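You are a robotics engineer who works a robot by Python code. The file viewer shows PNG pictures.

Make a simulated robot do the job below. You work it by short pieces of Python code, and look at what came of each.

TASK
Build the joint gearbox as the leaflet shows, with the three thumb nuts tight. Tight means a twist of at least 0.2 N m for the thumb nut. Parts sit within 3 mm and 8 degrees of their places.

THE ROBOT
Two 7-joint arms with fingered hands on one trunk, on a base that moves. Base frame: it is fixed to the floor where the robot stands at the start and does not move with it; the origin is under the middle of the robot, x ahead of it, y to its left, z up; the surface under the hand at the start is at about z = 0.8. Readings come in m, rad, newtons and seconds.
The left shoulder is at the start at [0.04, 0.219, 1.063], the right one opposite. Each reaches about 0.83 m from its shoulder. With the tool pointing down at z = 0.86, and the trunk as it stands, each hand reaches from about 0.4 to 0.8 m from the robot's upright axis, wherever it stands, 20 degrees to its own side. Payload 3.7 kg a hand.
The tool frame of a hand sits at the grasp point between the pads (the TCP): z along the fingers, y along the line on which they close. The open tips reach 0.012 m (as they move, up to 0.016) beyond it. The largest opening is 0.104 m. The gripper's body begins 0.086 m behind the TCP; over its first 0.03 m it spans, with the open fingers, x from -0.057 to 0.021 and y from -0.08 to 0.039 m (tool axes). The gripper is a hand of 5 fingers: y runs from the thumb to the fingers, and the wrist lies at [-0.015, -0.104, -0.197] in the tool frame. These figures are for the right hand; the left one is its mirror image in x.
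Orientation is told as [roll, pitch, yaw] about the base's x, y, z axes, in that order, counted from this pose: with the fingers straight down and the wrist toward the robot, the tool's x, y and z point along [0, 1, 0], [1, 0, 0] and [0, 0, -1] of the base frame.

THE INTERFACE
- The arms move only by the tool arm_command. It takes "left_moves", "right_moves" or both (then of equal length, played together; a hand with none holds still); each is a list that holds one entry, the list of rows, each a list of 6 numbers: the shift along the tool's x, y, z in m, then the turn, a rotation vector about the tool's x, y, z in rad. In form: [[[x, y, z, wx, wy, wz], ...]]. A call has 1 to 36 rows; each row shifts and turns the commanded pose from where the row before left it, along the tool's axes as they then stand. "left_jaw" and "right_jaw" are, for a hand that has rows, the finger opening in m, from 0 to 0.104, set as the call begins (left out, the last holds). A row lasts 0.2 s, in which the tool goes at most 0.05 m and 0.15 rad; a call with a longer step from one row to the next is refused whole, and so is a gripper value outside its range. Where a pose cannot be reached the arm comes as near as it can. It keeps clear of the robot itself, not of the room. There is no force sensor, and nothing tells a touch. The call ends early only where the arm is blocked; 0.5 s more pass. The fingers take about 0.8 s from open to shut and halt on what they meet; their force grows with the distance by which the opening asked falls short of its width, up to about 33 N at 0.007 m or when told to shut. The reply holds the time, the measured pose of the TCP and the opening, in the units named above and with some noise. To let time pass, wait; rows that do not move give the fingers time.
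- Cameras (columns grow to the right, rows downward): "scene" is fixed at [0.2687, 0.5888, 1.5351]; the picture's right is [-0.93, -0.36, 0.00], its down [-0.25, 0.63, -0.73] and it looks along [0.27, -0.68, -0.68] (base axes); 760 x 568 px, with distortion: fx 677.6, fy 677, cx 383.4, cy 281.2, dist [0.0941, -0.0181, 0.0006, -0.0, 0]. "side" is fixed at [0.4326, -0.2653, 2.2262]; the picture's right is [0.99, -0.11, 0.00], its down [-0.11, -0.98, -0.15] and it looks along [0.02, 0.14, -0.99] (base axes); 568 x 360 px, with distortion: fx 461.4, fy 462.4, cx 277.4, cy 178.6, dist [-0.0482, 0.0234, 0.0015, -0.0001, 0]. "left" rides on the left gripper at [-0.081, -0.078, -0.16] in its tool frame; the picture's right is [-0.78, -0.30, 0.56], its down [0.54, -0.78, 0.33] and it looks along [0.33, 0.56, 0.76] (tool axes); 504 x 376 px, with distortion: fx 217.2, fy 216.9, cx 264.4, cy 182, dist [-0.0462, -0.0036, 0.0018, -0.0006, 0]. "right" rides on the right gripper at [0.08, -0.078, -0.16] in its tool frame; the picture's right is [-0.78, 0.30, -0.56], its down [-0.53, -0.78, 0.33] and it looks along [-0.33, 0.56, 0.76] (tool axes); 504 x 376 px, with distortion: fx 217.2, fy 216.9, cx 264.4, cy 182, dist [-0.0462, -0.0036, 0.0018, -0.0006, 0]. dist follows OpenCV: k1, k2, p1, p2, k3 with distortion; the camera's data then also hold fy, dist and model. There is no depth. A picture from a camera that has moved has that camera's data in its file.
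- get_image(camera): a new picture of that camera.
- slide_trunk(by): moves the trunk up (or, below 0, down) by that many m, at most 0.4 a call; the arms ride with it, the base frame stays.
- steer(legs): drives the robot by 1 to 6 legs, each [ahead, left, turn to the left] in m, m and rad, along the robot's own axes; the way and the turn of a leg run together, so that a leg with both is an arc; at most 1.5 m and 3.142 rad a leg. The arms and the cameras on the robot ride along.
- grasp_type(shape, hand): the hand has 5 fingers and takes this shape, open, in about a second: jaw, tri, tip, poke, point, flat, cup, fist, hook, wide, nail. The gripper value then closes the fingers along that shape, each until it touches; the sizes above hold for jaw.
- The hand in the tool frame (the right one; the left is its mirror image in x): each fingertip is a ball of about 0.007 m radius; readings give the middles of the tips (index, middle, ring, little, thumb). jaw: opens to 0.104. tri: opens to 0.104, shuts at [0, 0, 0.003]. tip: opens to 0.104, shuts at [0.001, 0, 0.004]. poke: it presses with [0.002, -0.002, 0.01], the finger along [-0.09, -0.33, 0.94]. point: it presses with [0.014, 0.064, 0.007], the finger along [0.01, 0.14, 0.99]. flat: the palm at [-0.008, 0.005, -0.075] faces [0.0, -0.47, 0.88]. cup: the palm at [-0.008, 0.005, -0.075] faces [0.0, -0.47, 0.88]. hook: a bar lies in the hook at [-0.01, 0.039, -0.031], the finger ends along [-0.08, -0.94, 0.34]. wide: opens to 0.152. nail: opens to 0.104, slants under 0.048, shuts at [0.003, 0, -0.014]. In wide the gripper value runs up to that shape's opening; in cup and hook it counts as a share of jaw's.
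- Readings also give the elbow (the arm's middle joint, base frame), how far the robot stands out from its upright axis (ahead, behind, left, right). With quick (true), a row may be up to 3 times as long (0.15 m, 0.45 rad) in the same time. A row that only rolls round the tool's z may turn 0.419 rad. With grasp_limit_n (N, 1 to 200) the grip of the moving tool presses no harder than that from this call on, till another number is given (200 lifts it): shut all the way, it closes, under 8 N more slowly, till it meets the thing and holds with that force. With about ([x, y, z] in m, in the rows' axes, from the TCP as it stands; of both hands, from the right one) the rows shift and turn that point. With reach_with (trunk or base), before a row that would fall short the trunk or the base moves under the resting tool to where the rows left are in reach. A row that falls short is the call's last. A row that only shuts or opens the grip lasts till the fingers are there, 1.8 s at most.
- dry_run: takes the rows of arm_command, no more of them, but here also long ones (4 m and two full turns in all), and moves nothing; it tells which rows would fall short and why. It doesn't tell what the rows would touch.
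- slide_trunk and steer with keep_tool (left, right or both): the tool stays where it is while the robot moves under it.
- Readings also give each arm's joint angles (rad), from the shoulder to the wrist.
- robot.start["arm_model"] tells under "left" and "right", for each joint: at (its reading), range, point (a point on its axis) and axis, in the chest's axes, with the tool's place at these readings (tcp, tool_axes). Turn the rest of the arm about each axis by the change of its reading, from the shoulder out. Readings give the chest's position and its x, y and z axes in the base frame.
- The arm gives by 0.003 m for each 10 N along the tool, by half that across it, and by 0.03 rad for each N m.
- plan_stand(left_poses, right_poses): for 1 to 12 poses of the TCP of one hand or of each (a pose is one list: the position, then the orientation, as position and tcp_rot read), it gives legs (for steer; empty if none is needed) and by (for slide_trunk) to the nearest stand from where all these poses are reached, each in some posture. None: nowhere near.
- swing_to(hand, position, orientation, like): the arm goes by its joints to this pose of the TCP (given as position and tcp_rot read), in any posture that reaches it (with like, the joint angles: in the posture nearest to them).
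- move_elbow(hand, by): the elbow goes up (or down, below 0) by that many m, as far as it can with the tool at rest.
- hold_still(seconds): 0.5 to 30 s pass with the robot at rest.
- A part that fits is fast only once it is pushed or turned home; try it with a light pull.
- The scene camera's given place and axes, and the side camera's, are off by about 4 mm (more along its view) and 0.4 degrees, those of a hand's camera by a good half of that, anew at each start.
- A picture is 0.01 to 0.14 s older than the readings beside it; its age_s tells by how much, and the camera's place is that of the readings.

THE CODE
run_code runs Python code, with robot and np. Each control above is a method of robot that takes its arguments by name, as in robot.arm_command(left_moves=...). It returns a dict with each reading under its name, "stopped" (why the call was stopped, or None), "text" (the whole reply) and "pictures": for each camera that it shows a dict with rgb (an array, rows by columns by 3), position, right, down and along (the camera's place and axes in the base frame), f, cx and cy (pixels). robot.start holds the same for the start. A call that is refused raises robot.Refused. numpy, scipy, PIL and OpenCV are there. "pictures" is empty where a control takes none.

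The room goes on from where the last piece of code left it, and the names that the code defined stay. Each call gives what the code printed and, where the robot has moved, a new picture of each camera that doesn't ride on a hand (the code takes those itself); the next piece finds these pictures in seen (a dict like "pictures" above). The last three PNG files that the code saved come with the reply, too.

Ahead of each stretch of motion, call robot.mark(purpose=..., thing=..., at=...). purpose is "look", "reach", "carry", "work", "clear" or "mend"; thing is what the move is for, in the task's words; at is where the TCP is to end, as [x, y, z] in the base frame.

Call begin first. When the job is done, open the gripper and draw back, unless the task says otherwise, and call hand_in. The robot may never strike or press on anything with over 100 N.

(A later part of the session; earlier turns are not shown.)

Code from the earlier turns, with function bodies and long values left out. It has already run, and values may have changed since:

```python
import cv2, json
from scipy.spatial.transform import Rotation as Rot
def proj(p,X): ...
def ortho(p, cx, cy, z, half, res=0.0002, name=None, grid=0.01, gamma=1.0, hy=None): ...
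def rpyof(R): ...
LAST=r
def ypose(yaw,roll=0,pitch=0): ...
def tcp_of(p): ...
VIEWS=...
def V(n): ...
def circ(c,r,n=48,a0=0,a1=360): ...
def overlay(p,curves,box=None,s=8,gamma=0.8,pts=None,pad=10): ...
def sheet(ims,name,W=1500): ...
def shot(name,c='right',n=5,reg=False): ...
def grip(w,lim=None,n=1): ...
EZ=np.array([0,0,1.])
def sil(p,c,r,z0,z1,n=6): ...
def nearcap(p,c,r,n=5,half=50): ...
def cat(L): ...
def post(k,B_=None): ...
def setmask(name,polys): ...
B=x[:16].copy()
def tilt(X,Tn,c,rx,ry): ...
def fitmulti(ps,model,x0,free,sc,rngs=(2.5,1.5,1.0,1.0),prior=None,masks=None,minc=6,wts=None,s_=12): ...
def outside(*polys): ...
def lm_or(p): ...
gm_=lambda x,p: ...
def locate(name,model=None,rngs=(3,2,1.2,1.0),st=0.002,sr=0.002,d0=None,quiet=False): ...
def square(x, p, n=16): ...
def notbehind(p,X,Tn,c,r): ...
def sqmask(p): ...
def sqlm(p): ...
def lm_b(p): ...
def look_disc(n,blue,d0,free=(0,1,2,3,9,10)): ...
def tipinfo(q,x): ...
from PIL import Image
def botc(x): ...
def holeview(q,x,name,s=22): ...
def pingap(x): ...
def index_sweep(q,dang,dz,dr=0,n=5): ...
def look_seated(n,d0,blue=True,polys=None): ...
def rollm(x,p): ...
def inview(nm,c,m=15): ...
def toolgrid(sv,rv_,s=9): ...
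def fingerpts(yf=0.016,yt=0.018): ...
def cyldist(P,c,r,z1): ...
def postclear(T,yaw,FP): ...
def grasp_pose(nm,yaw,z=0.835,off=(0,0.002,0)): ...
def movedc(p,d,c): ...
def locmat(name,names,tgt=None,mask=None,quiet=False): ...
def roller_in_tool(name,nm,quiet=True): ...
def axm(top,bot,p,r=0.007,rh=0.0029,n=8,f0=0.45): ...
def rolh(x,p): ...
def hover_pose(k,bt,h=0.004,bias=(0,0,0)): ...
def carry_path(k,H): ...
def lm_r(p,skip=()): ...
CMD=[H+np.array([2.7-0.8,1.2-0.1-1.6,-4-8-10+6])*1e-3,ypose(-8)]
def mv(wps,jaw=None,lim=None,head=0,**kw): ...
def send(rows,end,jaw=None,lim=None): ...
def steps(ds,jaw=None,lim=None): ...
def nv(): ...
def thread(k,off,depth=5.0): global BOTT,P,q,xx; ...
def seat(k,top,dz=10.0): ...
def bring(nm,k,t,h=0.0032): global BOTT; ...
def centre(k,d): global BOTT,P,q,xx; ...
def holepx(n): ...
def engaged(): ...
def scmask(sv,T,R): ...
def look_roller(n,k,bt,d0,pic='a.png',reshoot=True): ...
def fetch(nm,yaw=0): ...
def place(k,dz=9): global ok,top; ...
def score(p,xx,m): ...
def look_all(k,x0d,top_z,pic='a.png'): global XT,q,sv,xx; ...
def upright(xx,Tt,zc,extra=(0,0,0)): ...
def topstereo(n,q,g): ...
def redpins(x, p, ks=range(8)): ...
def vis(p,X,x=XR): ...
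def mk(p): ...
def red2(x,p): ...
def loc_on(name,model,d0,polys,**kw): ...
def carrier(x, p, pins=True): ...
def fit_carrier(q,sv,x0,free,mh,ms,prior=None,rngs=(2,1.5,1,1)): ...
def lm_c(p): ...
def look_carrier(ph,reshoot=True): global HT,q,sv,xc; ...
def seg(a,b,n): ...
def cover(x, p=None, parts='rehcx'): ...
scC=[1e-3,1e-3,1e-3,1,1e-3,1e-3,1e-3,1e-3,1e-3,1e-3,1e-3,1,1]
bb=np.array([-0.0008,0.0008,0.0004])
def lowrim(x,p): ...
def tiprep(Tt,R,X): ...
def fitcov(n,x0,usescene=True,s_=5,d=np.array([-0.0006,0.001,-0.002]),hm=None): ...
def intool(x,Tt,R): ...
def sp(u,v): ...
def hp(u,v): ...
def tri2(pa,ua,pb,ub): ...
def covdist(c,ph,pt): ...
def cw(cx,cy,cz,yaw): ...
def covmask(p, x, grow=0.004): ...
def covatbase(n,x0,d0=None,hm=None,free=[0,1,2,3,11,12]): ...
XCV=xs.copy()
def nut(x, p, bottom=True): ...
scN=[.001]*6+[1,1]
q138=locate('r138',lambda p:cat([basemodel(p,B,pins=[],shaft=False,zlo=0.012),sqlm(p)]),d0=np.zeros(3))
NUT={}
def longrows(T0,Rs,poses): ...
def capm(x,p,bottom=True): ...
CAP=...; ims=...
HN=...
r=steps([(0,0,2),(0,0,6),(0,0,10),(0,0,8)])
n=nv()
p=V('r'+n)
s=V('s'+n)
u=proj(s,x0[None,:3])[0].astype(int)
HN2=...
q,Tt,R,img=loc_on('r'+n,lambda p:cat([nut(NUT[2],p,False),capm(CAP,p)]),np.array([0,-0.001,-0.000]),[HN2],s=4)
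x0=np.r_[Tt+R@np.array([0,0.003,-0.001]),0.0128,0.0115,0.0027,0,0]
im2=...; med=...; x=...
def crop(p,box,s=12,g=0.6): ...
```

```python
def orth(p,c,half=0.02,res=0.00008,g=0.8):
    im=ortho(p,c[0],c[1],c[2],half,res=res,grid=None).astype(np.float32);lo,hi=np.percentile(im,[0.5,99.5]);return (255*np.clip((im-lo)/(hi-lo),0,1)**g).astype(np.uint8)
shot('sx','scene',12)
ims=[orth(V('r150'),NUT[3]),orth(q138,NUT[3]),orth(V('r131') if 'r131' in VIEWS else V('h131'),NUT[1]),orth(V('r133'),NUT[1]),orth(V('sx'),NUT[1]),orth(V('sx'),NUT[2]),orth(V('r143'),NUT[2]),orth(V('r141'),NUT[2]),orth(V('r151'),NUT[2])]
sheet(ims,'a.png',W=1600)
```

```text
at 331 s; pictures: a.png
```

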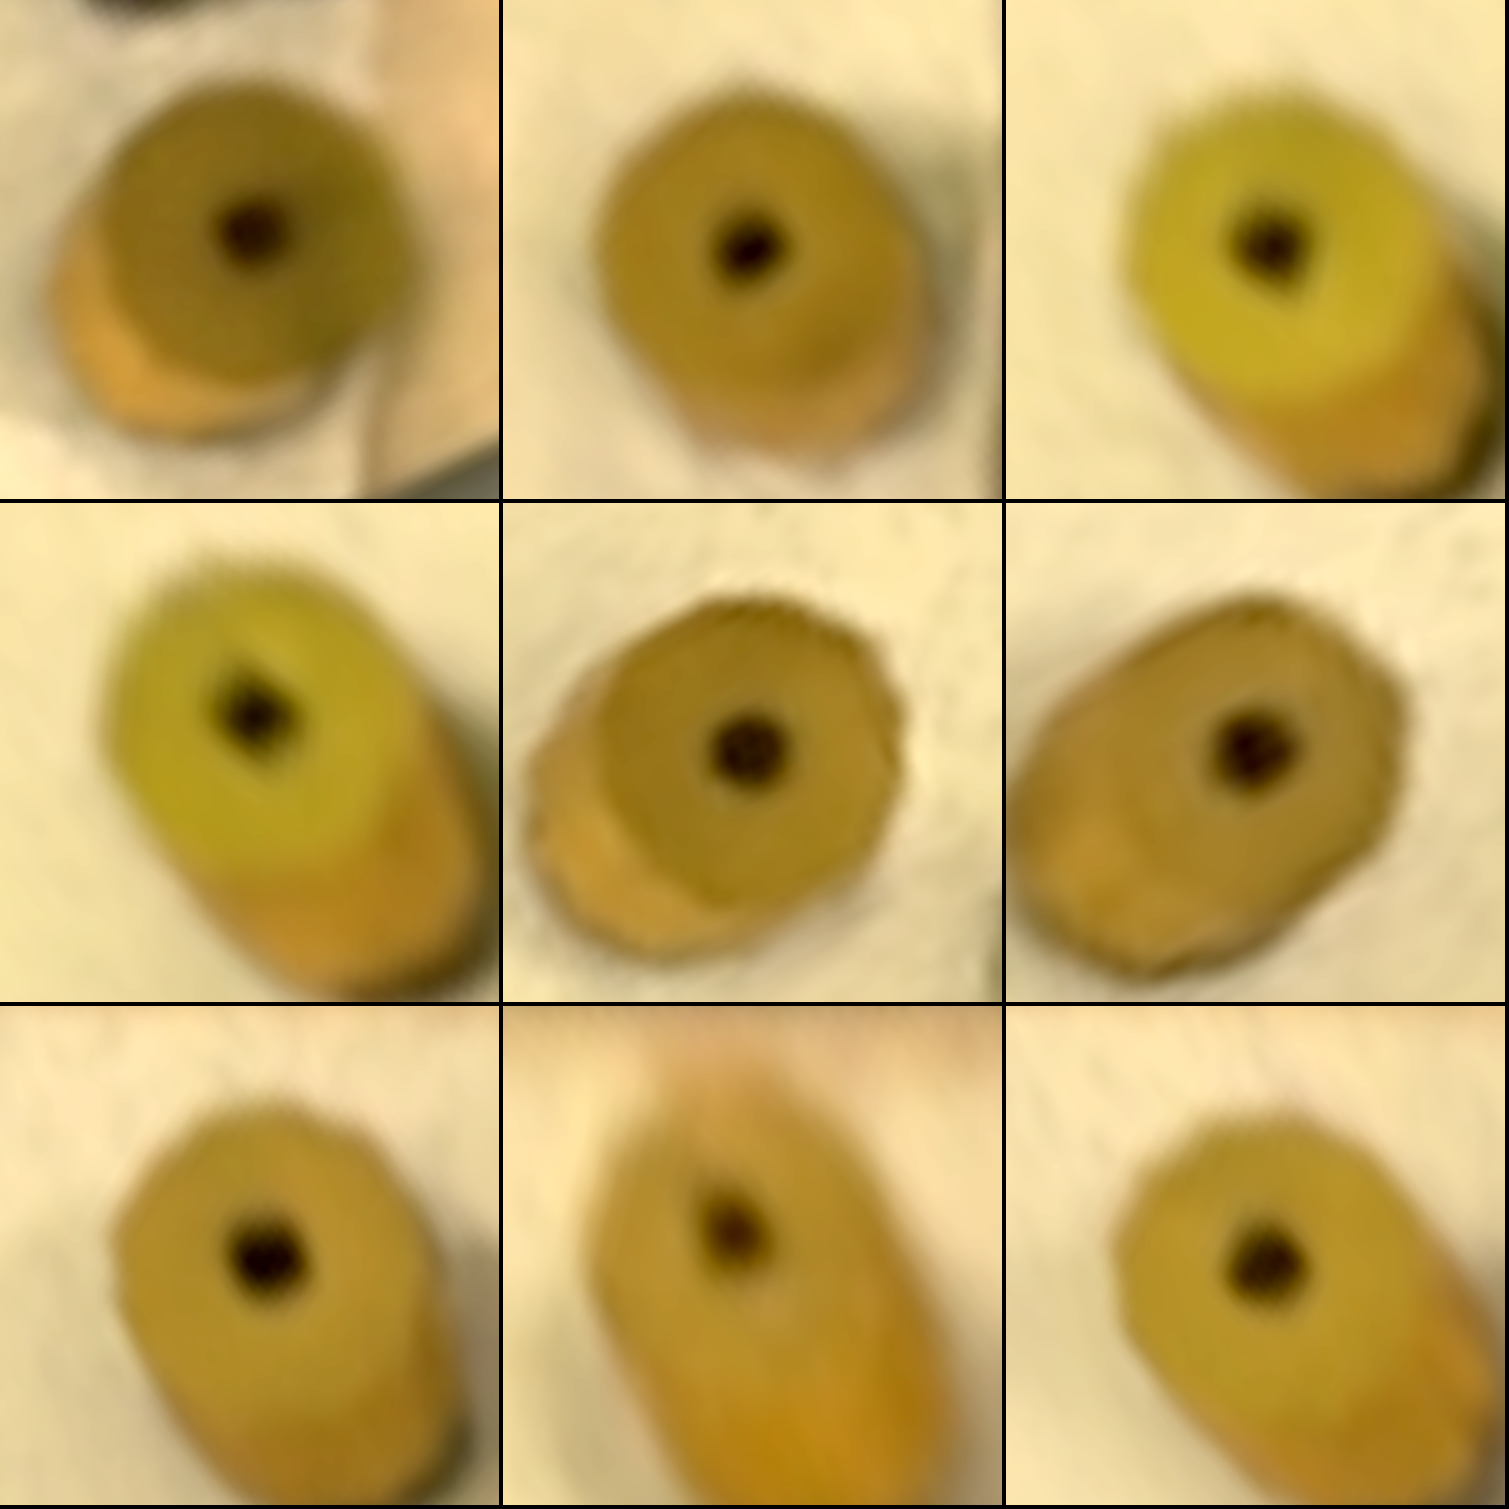

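```python
cn=np.array([0.0003,0.0028,0.0])   # nut top centre in tool
Y0=10;RS=ypose(Y0)
K=1;cS=post(K)
ph=cS+EZ*(0.0563+0.004+0.0145)-RS@cn-bb
robot.mark(purpose='carry',thing='thumb nut',at=[float(v) for v in ph-EZ*0.006])
r=mv([(np.array([CMD[0][0]-0.003,CMD[0][1]-0.015,ph[2]+0.014]),ypose(6)),(ph+EZ*0.014,RS),(ph,RS)],v=0.035,acc=0.012,vend=0.004,rnd=0.04)
print(r['right_fingertips'],r['right_gripper_width'])
n=nv();shot('r'+n,'right',5);shot('s'+n,'scene',8)
p=V('r'+n);s=V('s'+n);u=proj(s,(cS+EZ*0.065)[None])[0].astype(int)
sheet([crop(p,(222,180,300,260),11,0.8),crop(s,(u[0]-28,u[1]-28,u[0]+28,u[1]+28),16,0.8)],'a.png',W=1950)
Image.fromarray(cv2.resize(p['rgb'],None,fx=3,fy=3,interpolation=cv2.INTER_CUBIC).astype(np.uint8)).save('b.png')
```

```text
t 333.6 9 rows [ 0.5255 -0.2795  0.9313] rpy [-0.18  0.12  9.65] err mm [-0.9  1.  -0.2] w 0.0193 stopped None j [2.161, 1.587, -1.927, 2.0, -1.754, 1.204, -2.691]
[[0.0085, 0.0173, 0.0044], [-0.0086, 0.0168, 0.0029], [-0.0245, -0.0047, -0.0656], [-0.0369, -0.0045, -0.0698], [-0.0005, -0.0148, 0.0017]] 0.0193
at 334 s; pictures: scene, side, a.png, b.png
```

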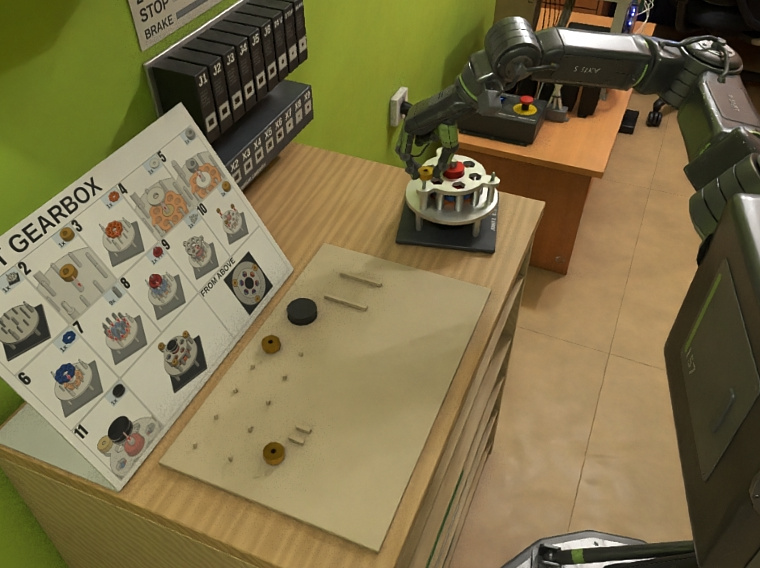

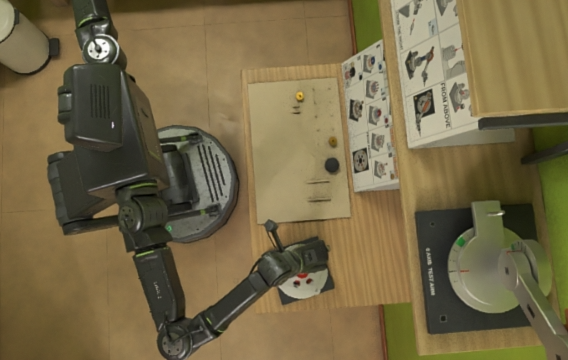

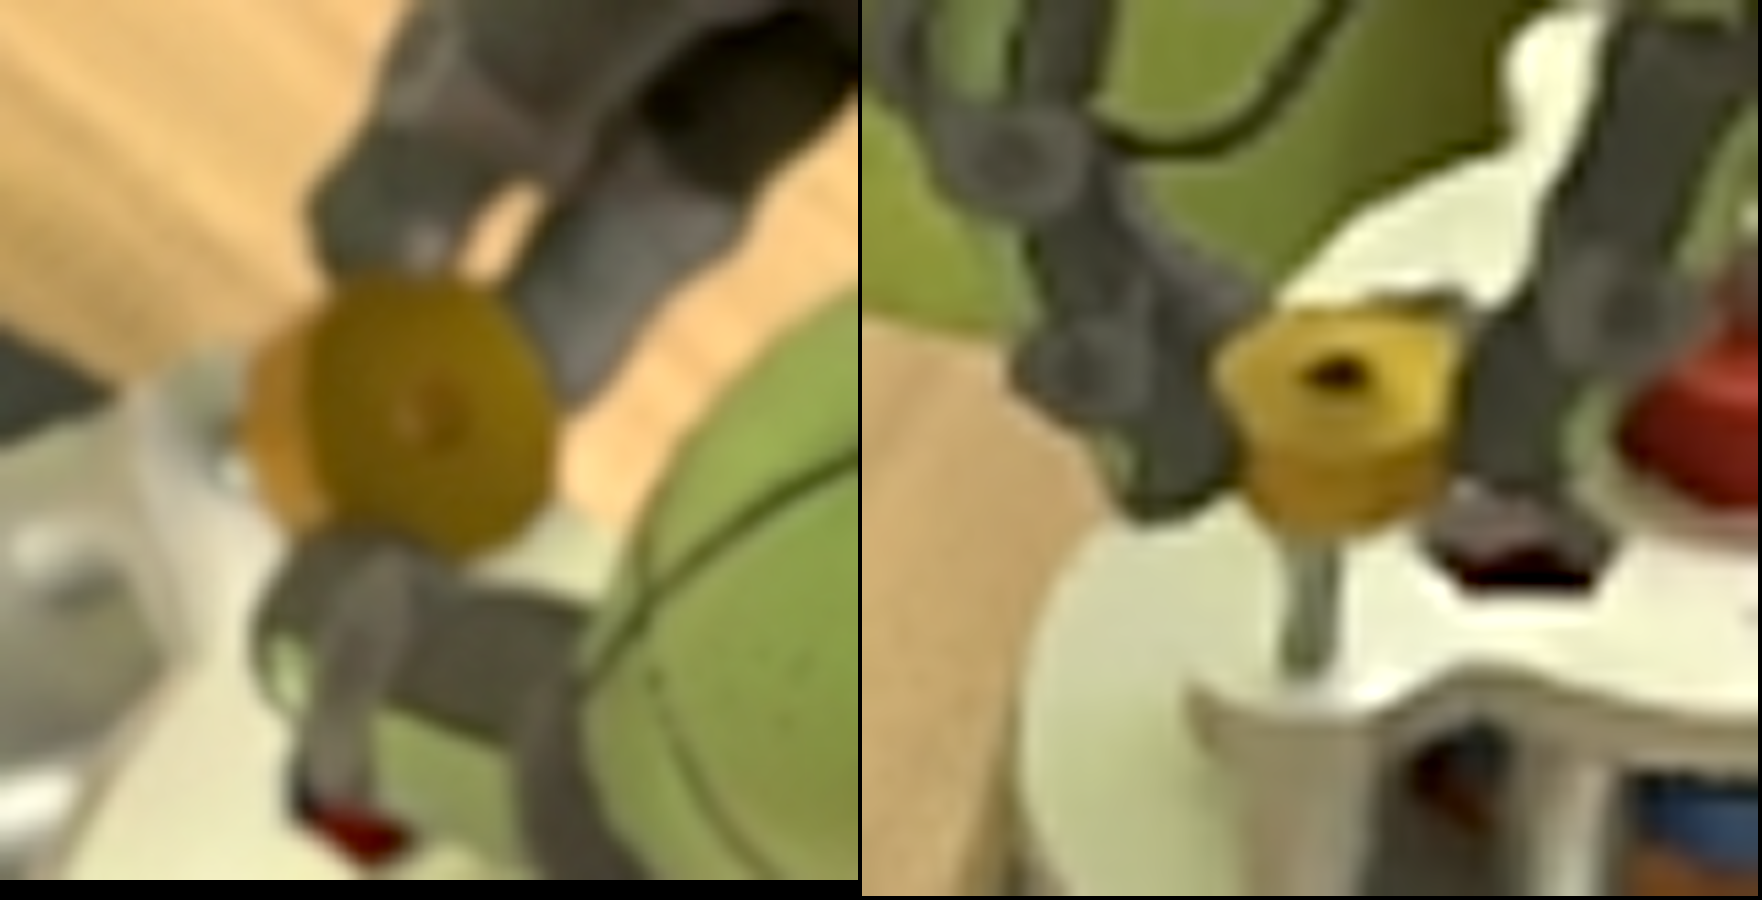

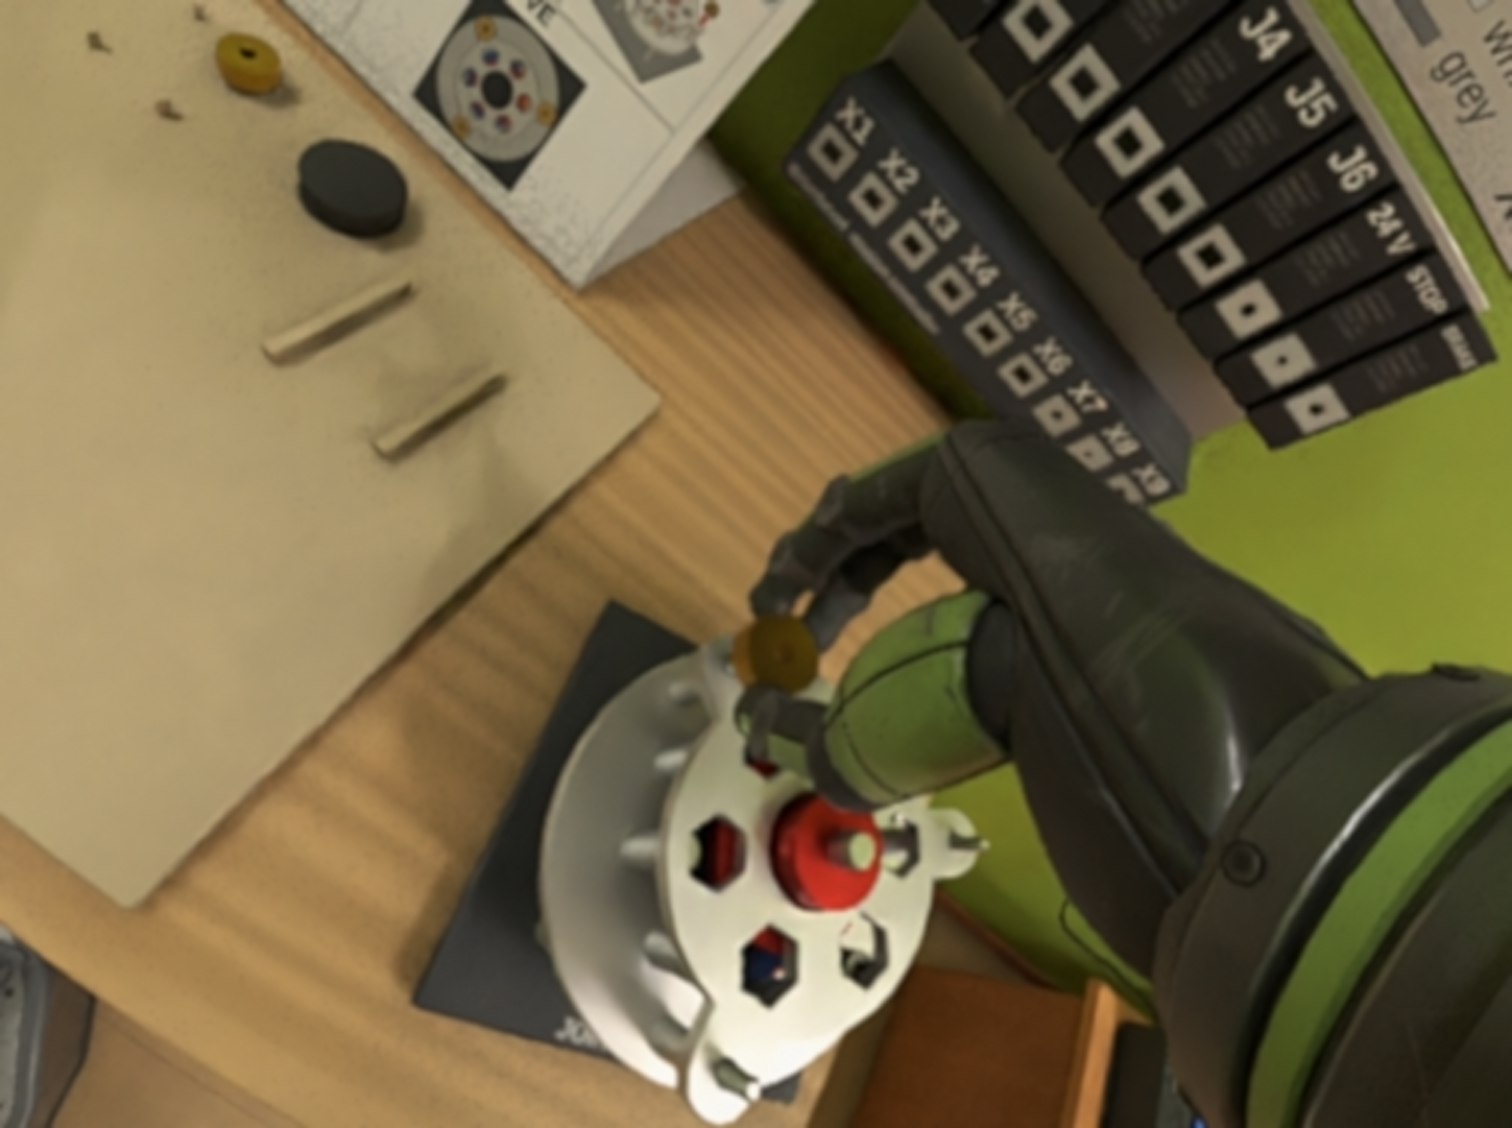

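```python
NUTP=[(244,203),(275,203),(275,236),(244,236)]
def visplate(p):
    X,Tn=circ(B[:3],B[4],120);return notbehind(p,X,Tn,XCV[:3]-EZ*0.004,0.060)
def lm(p):
    X,Tn=cover(XCV,p,'rx')
    return cat([visplate(p),notbehind(p,*sqlm(p),XCV[:3]-EZ*0.004,0.082),(X,Tn)])
def locb(n,polys,d0=None,quiet=False):
    nm='r'+n;T,R=tcp_of(VIEWS[nm][0]);setmask(nm,polys)
    q=locate(nm,lm,d0=np.zeros(3) if d0 is None else d0,rngs=(4,3,2,1.2,1),quiet=quiet)
    d=q['d'];Rm=Rot.from_rotvec(d[3:]).as_matrix();P=V(nm)['position']
    Tt=q['position']+Rm@(T-P)
    if not quiet: print('bias',np.round((Tt-CMD[0])*1e3,1))
    return q,Tt,Rm@R
q,Tt,R=locb(n,[HN2,NUTP])
s=V('s'+n)
xc,med,im0=fitmulti([q,s],cover,XCV,[0,1,2,3,11,12],scC,rngs=(1.5,1),masks=[outside(HN2,NUTP),None],s_=5);print('cover',np.round((xc[:3]-B[:3])*1e3,1),xc[3]-B[3]-140,xc[11:],med)
a=tri2(s,np.array([u[0]-28+(1340-862+.5)/16-.5,u[1]-28+(372+.5)/16-.5]),q,np.array([222+(433+.5)/11-.5,180+(413+.5)/11-.5]));print('hole',np.round((a[0]-cS)*1e3,1),a[1],np.round(R.T@(a[0]-Tt)*1e3,1))
x0=np.r_[a[0],0.0126,0.011,0.0027,0,0]
SM=[(u[0]-28+(a_-862)/16,u[1]-28+b_/16) for a_,b_ in [(1450,290),(1600,290),(1600,520),(1440,520)]]
for fr in ([0,1,2,3,4],[0,1,2,3,4,6,7]):
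    x,med,im2=fitmulti([q,s],nut,x0,fr,scN,s_=14,masks=[outside(HN2),outside(SM)],minc=3,rngs=(1.5,1,1));print(np.round((x[:3]-cS)*1e3,1),np.round(R.T@(x[:3]-Tt)*1e3,1),np.round(x[3:6]*1e3,1),x[6:],med)
sheet([q['fitimg'](4)]+im2+[overlay(s,[sil(s,cS,0.0025,cS[2]+0.044,cS[2]+0.056,6)[0],nut(x,s)[0]],s=16)],'a.png',W=1950)
```

```text
r152 shift mm [-0.91  0.25  1.8 ] turn deg [ 0.1  -0.02 -0.01] med 0.3 n 200
bias [-1.8  1.2  1.7]
cover [ 0.9 -1.3 40.9] -0.2054995142872258 [-0.4807 -0.0254] 0.2505295076130064
hole [-0.8  0.5 75.8] [-0.3 -0.3 -0.2  0.1] [0.4 3.  0.3]
[ 0.  -0.9 73.7] [-1.2  3.6  2.4] [12.9  9.7  2.7] [0. 0.] 0.2792803478977761
[-1.3  1.1 75.9] [1.  2.7 0.2] [12.6 10.3  2.7] [-8.2956 -0.0582] 0.230378901234866
at 334 s; pictures: a.png
```

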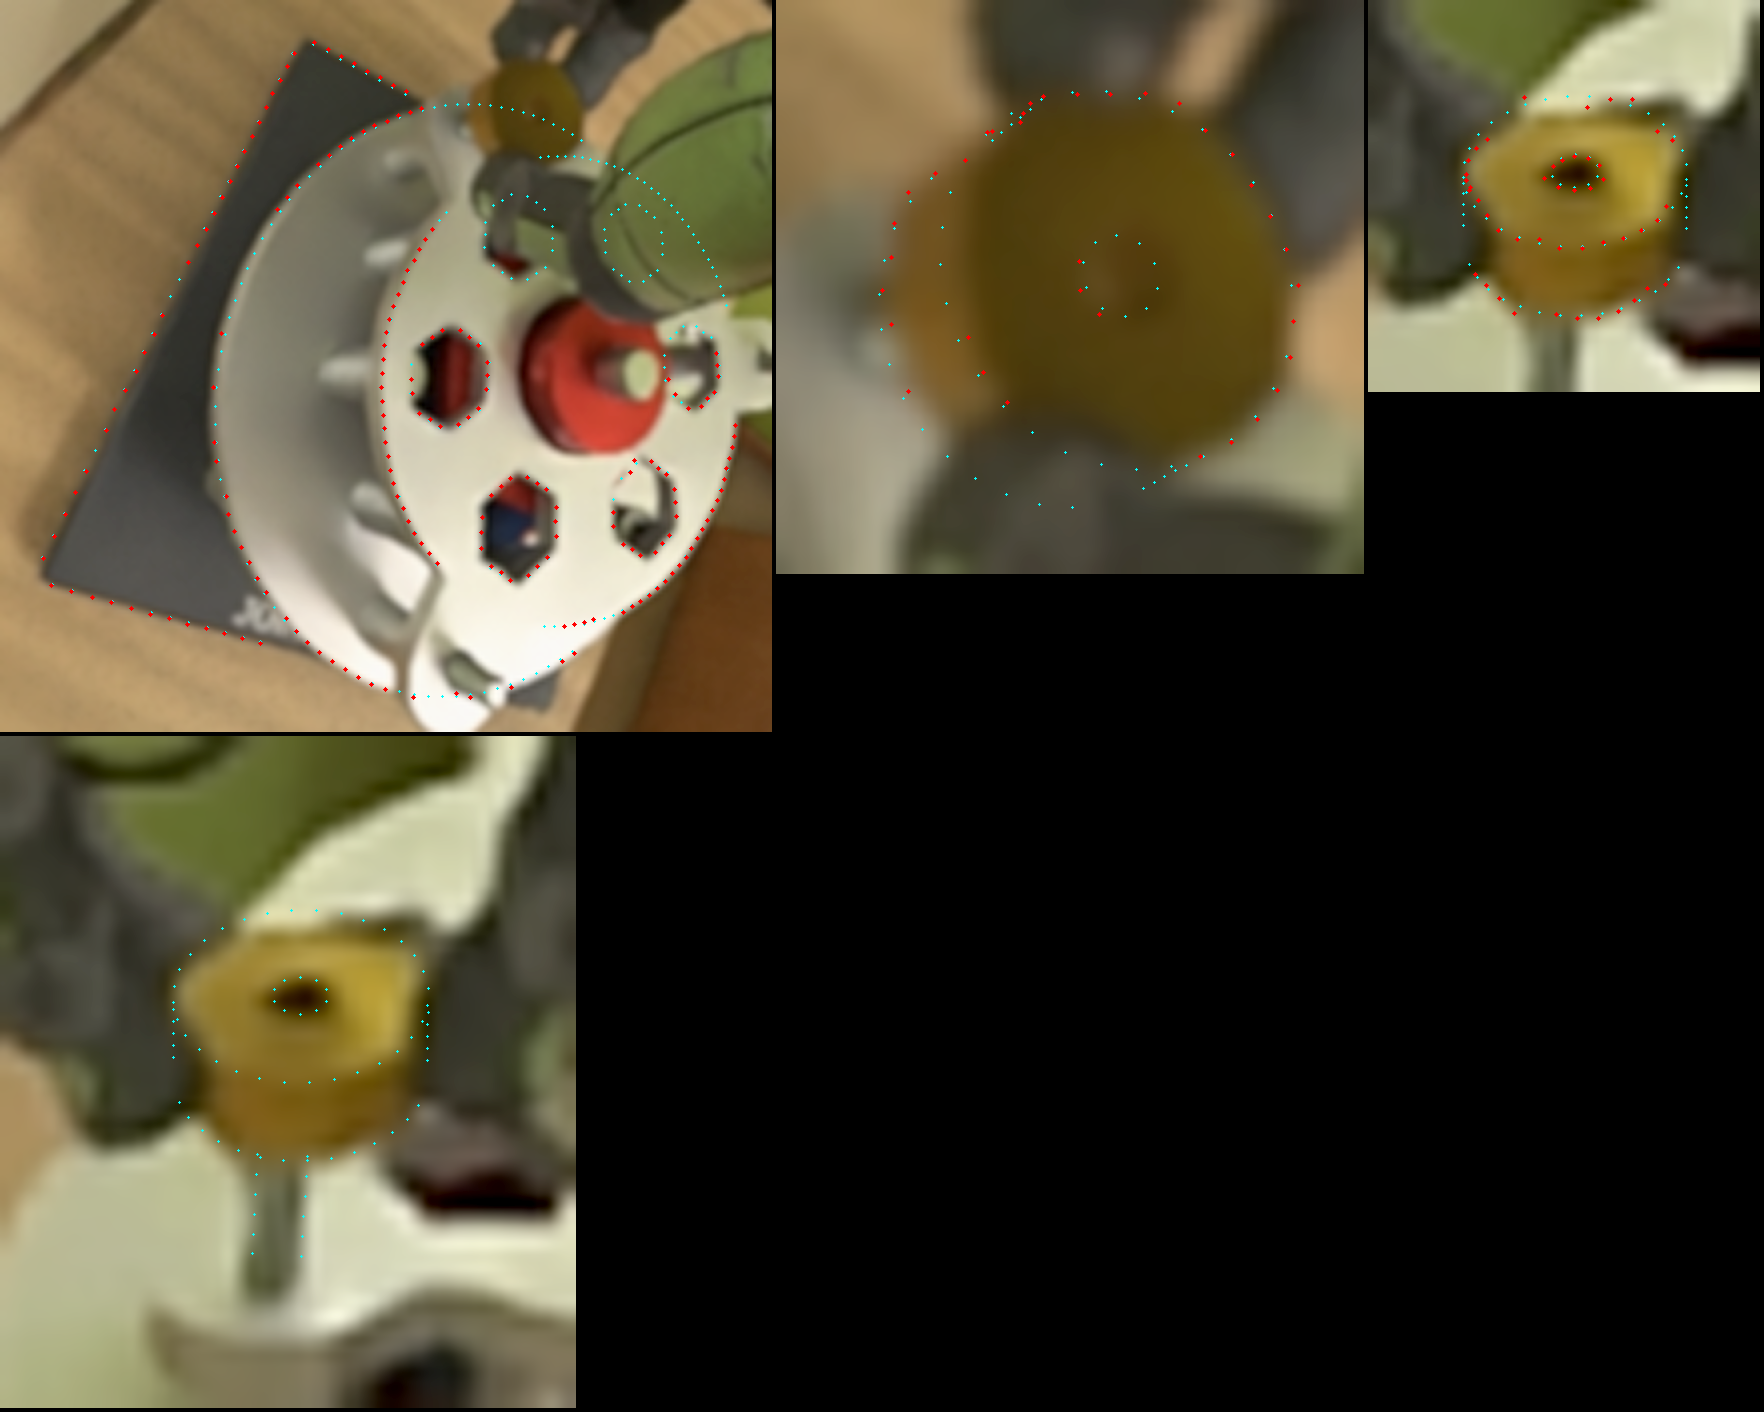

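```python
def nut(x,p,bottom=True):
    # x: top centre xyz, R, H, rhole, rx, ry, Rbot
    c=np.array(x[:3]);L=[circ(c,x[3],32),circ(c,x[5],10)]
    if bottom: L.append(nearcap(p,c-EZ*x[4],x[8],18,68))
    return tilt(*cat(L),c,x[6],x[7])
scN=[.001]*6+[1,1,.001]
for k in NUT: NUT[k]=np.r_[NUT[k][:3],0.0128,0.014,0.0027,0,0,0.011]
q150,_,_,_=loc_on('r150',lambda p:cat([nut(NUT[3],p,False),nut(NUT[2],p,False),capm(CAP,p)]),np.array([0,0,-0.001]),[HN],s=4)
x,med,ims=fitmulti([q138,V('s138'),q150],nut,NUT[3],[0,1,2,3,4,5,8],scN,s_=12,masks=[None,None,outside(HN)],minc=3,rngs=(1.5,1,1));print(np.round(x*1e3,2),med)
for k in (1,2):
    x,med,im=fitmulti([V('sx')],nut,NUT[k],[0,1,3,4,5,8],scN,s_=14,minc=3,rngs=(1.5,1,1));print(k,np.round(x*1e3,2),med);ims+=im
def lm0(p):
    return cat([visplate(p),notbehind(p,*sqlm(p),XCV[:3]-EZ*0.004,0.082),capm(CAP,p),nut(NUT[2],p,False)])
setmask('r'+n,[HN2,NUTP]+covmask(V('r'+n),XCV,0.003))
q=locate('r'+n,lm0,d0=np.zeros(3),rngs=(3,2,1.2,1));T,R=tcp_of(VIEWS['r'+n][0]);print('bias',np.round((T+q['d'][:3]-CMD[0])*1e3,1))
HUB=[(258,262),(300,262),(300,303),(258,303)]
xc,med,im0=fitmulti([q,s],lambda x,p:cover(x,p,'rex'),XCV,[0,1,2,3,11,12],scC,rngs=(2,1.5,1),masks=[outside(HN2,NUTP,HUB),None],s_=5);print('cover',np.round((xc[:3]-B[:3])*1e3,1),xc[3]-B[3]-140,xc[11:],med)
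xc2,med,_=fitmulti([q],lambda x,p:cover(x,p,'rex'),XCV,[0,1,2,3],scC,rngs=(2,1.5,1),masks=[outside(HN2,NUTP,HUB),None],s_=5);print('cover hand',np.round((xc2[:3]-B[:3])*1e3,1),xc2[3]-B[3]-140,med)
sheet(ims+[q['fitimg'](3)]+im0,'a.png',W=1950)
```

```text
r150 shift [-0.8 -0.2 -1. ] bias [  28.8  106.  -110.6] n 105 med 0.19
[ 555.31 -173.79  820.55   12.63   14.84    2.7     0.      0.     11.17] 0.18256295666343259
1 [557.21 202.33 820.57  12.72  13.03   2.91   0.     0.    12.46] 0.13817430796896857
2 [644.09  46.86 820.57  12.63  14.12   3.17   0.     0.    11.08] 0.08306111041135361
r152 shift mm [-1.02  0.36 -0.61] turn deg [ 0.07 -0.01  0.02] med 0.17 n 168
bias [-2.   1.4 -0.8]
cover [ 0.4  0.7 41.9] -0.2812129400142567 [0.0729 0.1763] 0.14829461690165704
cover hand [ 0.6  0.3 41.2] -0.24398634242493245 0.21320953730641345
at 334 s; pictures: a.png
```

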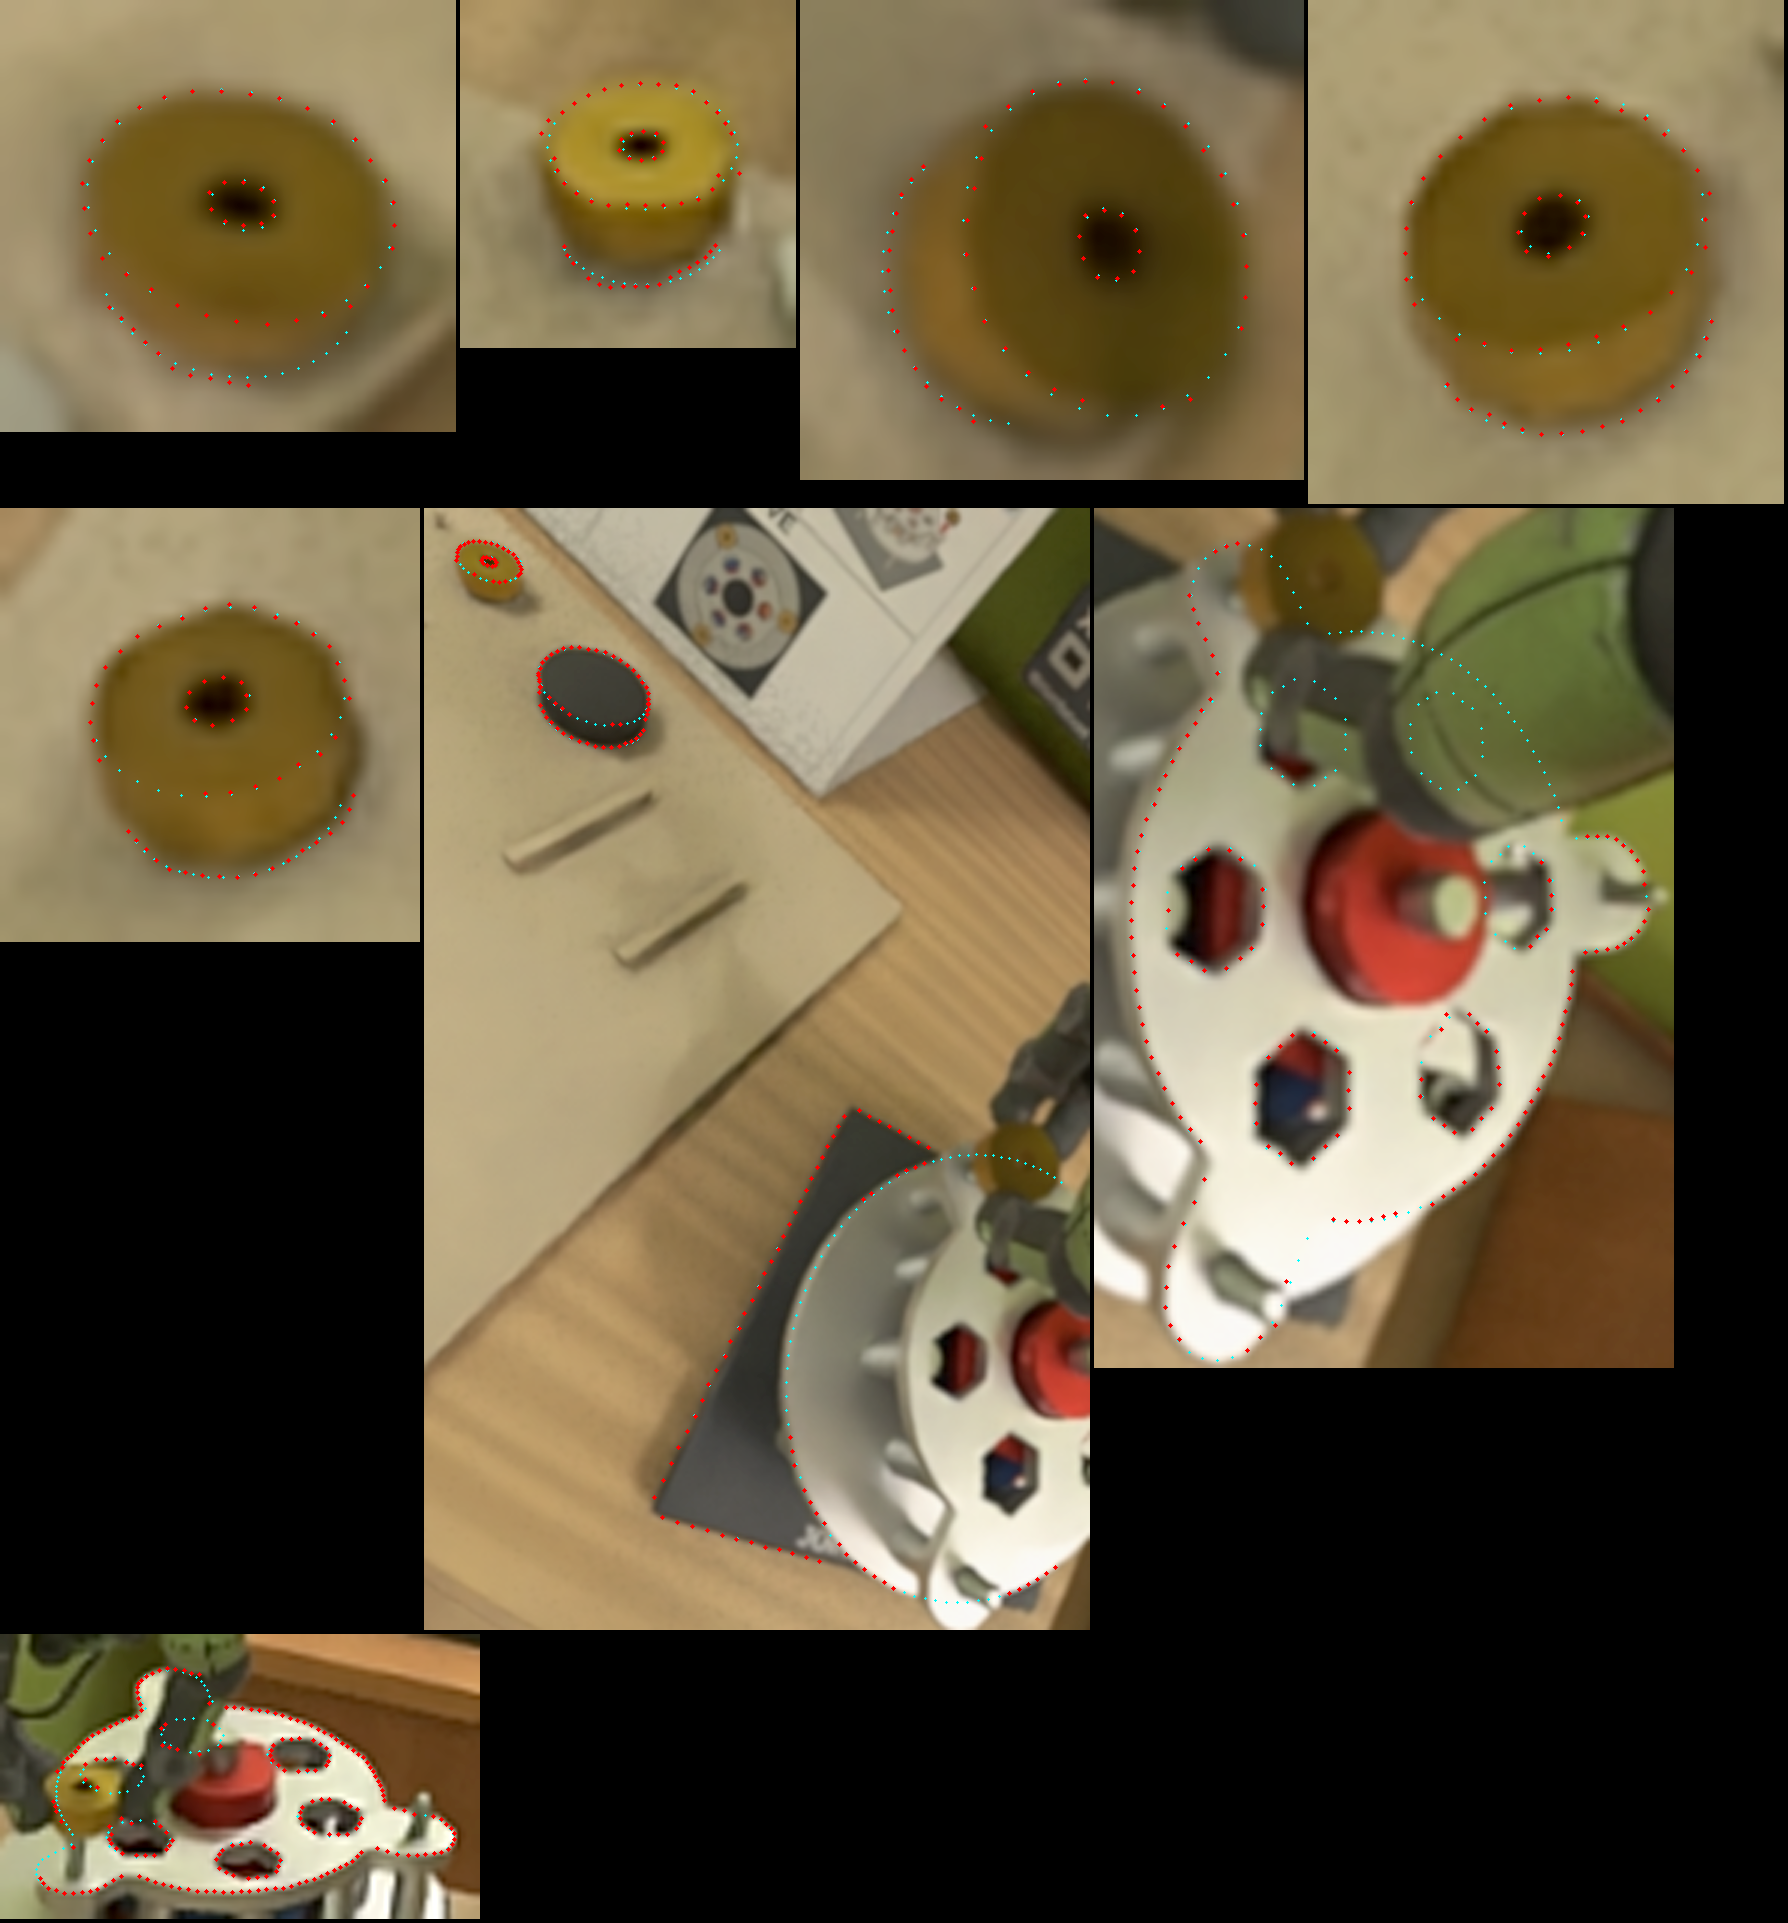

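```python
XCV=xc.copy();XCV[11:]=0
NS=np.array([0.01265,0.0135,0.0027,0,0,0.0113])
Tt=T+q['d'][:3]
a=tri2(s,np.array([u[0]-28+(1340-862+.5)/16-.5,u[1]-28+(372+.5)/16-.5]),q,np.array([222+(433+.5)/11-.5,180+(413+.5)/11-.5]));print('hole',np.round((a[0]-cS)*1e3,1),a[1],np.round(R.T@(a[0]-Tt)*1e3,1))
x0=np.r_[a[0],NS];out=[]
for fr in ([0,1,2,4],[0,1,2,6,7],[0,1,2,4,6,7]):
    x,med,im2=fitmulti([q,s],nut,x0,fr,scN,s_=14,masks=[outside(HN2),outside(SM)],minc=3,rngs=(1.5,1,1));print(np.round((x[:3]-cS)*1e3,1),np.round(R.T@(x[:3]-Tt)*1e3,1),np.round(x[3:6]*1e3,1),x[6:8],med);out+=im2
# stud positions from the scene camera alone (side to side)
def stud(x,p): return cat([sil(p,np.r_[x[:2],0],x[2],B[2]+0.044,B[2]+0.053,8)])
for k in (1,2):
    c=post(k);rt=np.array([*s['right'][:2],0]);rt/=np.linalg.norm(rt)
    m=lambda y,p:stud(np.r_[(c+y[0]*rt)[:2],y[1]],p)
    y,med,im=fitmulti([s],m,[0,0.0025],[0,1],[.001,.001],rngs=(1.2,1),s_=14,minc=4);print(k,np.round(y*1e3,2),med);out+=im
sheet(out,'a.png',W=1950)
```

```text
hole [-2.   1.5 75.9] [ 0.2  0.2  0.1 -0.1] [ 1.4  2.1 -2.3]
[-2.1  1.4 75.6] [ 1.2  2.  -2. ] [12.6 11.4  2.7] [0. 0.] 0.2430508273854448
[-1.9  1.4 75.6] [ 1.2  2.2 -2.1] [12.6 13.5  2.7] [-3.6059  3.0799] 0.29648232555768256
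[-1.9  1.7 75.8] [ 1.6  2.2 -2.2] [12.6 11.5  2.7] [-3.2013  3.7512] 0.2349553319089168
1 [-0.36  2.88] 0.03238296419195953
2 [0.19 2.89] 0.06414212698931594
at 334 s; pictures: a.png
```

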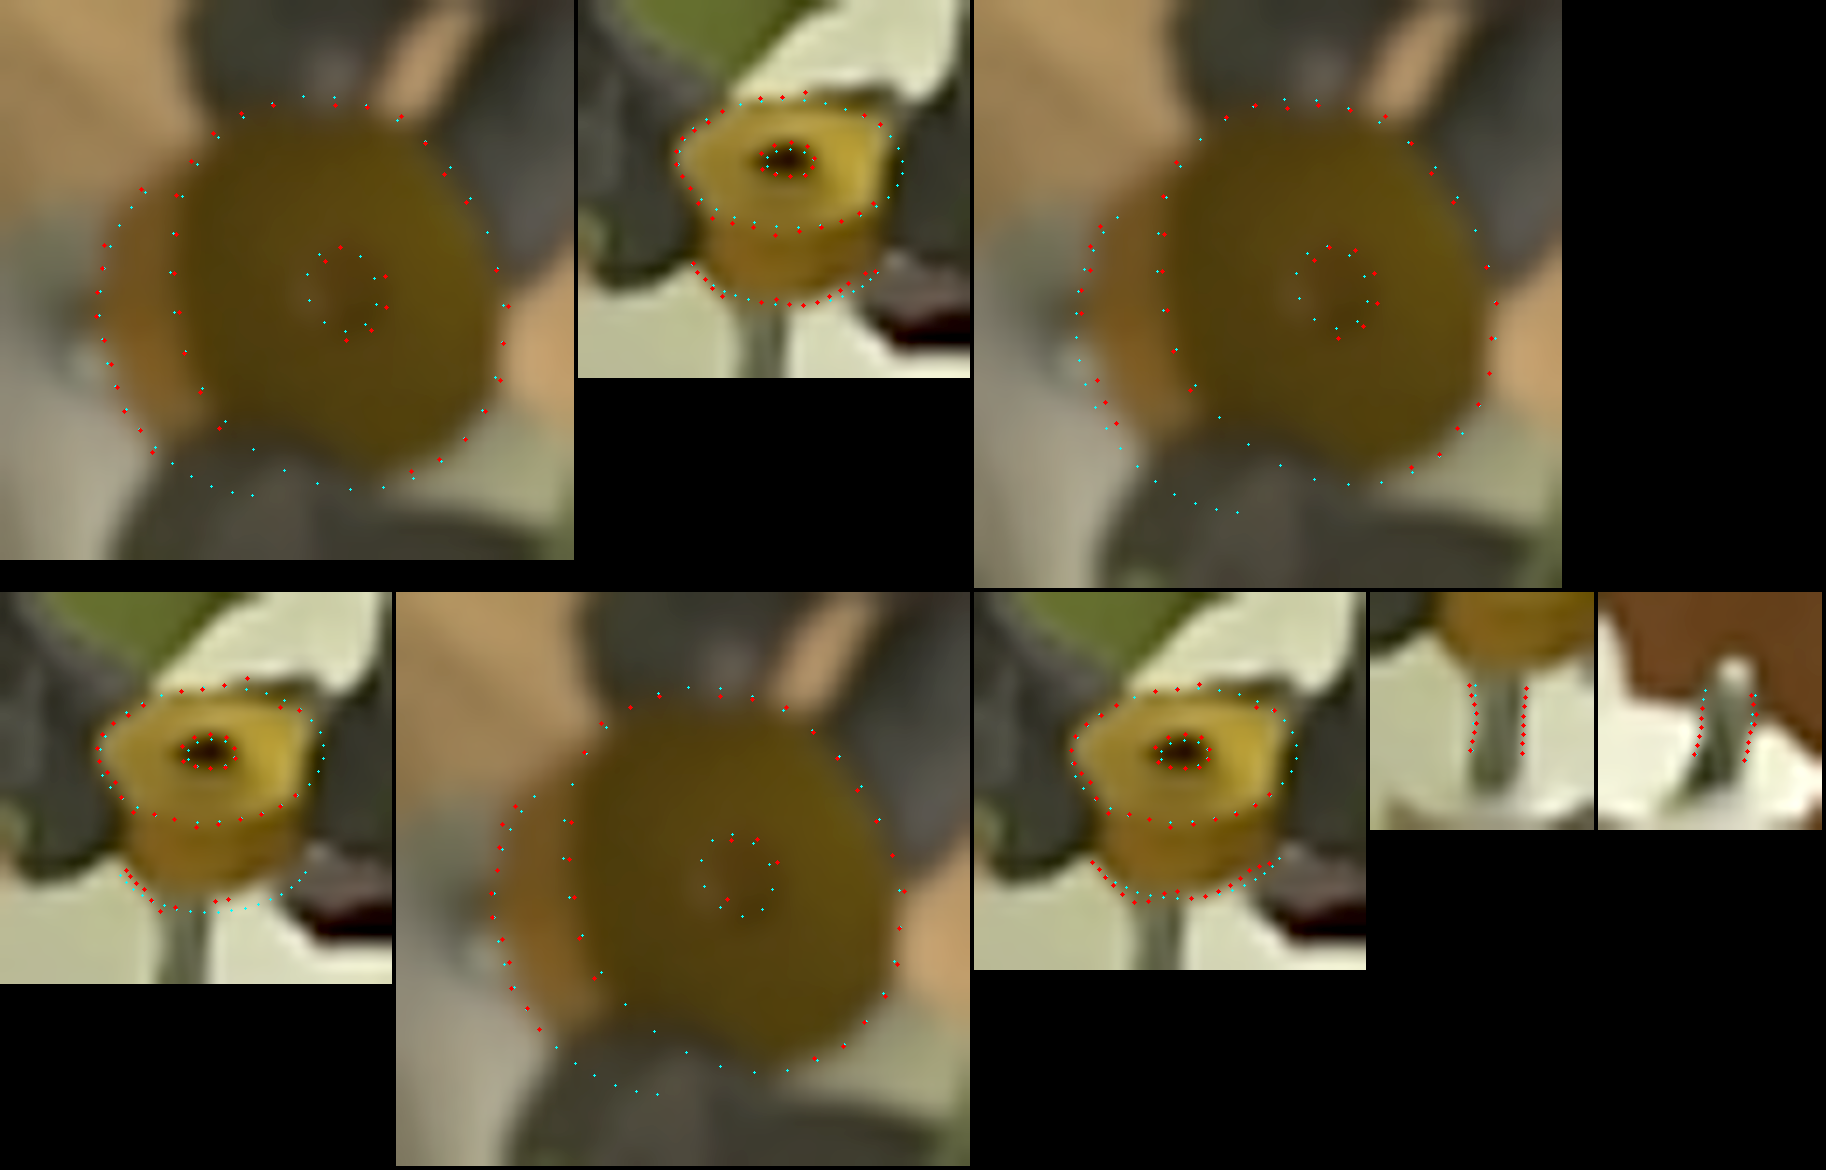

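```python
def upright(Rc,an):
    w=Rc@an;ax=np.cross(w,EZ);return Rot.from_rotvec(ax).as_matrix()@Rc
nw=Rot.from_rotvec(np.radians([-3,3,0])).as_matrix()@EZ
an=R.T@nw;xn=cS+np.array([-0.0019,0.0014,0.0756]);cn=R.T@(xn-Tt)
Rd=upright(CMD[1],an);print(np.degrees(rpyof(Rd)),cn*1e3)
off=xn-(CMD[0]+CMD[1]@cn)
tgt=cS+EZ*0.0715-Rd@cn-off
r=mv([(tgt,Rd)],v=0.004,w=0.03,acc=0.003)
def nutat(n,x0,hm=None,sm=None,fits=([0,1,2,4],[0,1,2,4,6,7]),polys=None):
    hm=hm or HN2
    setmask('r'+n,[hm,NUTP]+covmask(V('r'+n),XCV,0.003));T,R=tcp_of(VIEWS['r'+n][0])
    q=locate('r'+n,lm0,d0=np.zeros(3),rngs=(4,3,2,1.2,1));Tt=T+q['d'][:3];print('bias',np.round((Tt-CMD[0])*1e3,1))
    s=V('s'+n);out=[]
    if x0 is None: x0=np.r_[Tt+R@cn,NS];x0[4]=0.0115
    for fr in fits:
        x,med,im2=fitmulti([q,s],nut,x0,fr,scN,s_=12,masks=[outside(hm),sm],minc=3,rngs=(2,1.5,1,1));print('rel stud',np.round((x[:3]-cS)*1e3,1),'tool',np.round(R.T@(x[:3]-Tt)*1e3,1),'H',round(x[4]*1e3,1),np.round(x[6:8],1),round(med,2))
    u=proj(s,(cS+EZ*0.060)[None])[0].astype(int)
    return x,q,Tt,R,im2+[crop(q,(222,180,300,260),9,0.8),crop(s,(u[0]-26,u[1]-24,u[0]+26,u[1]+24),14,0.8)]
n=nv();shot('r'+n,'right',5);shot('s'+n,'scene',8)
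x,q,Tt,R,ims=nutat(n,None);sheet(ims,'a.png',W=1500)
print(LAST['right_fingertips'])
```

```text
[ 2.2751 -3.335   9.9338] [ 1.2422  2.1941 -2.0379]
t 334.6 3 rows [ 0.5269 -0.2829  0.9282] rpy [ 2.2  -3.56  9.6 ] err mm [-1.5 -1.   0.9] w 0.0194 stopped None j [2.149, 1.642, -1.93, 2.016, -1.759, 1.121, -2.705]
r153 shift mm [-0.93  0.93 -1.42] turn deg [ 0.05 -0.01 -0.02] med 0.23 n 179
bias [-2.4 -0.1 -0.5]
rel stud [-0.7 -1.1 72.1] tool [ 1.6  2.  -2.2] H 11.5 [0. 0.] 0.18
rel stud [-0.7 -1.2 72. ] tool [ 1.5  2.  -2.2] H 11.4 [ 0.6 -1.2] 0.21
[[0.0076, 0.0167, 0.004], [-0.0086, 0.0168, 0.0029], [-0.0245, -0.0047, -0.0656], [-0.0369, -0.0045, -0.0698], [0.0013, -0.0146, 0.0037]]
at 335 s; pictures: scene, side, a.png
```

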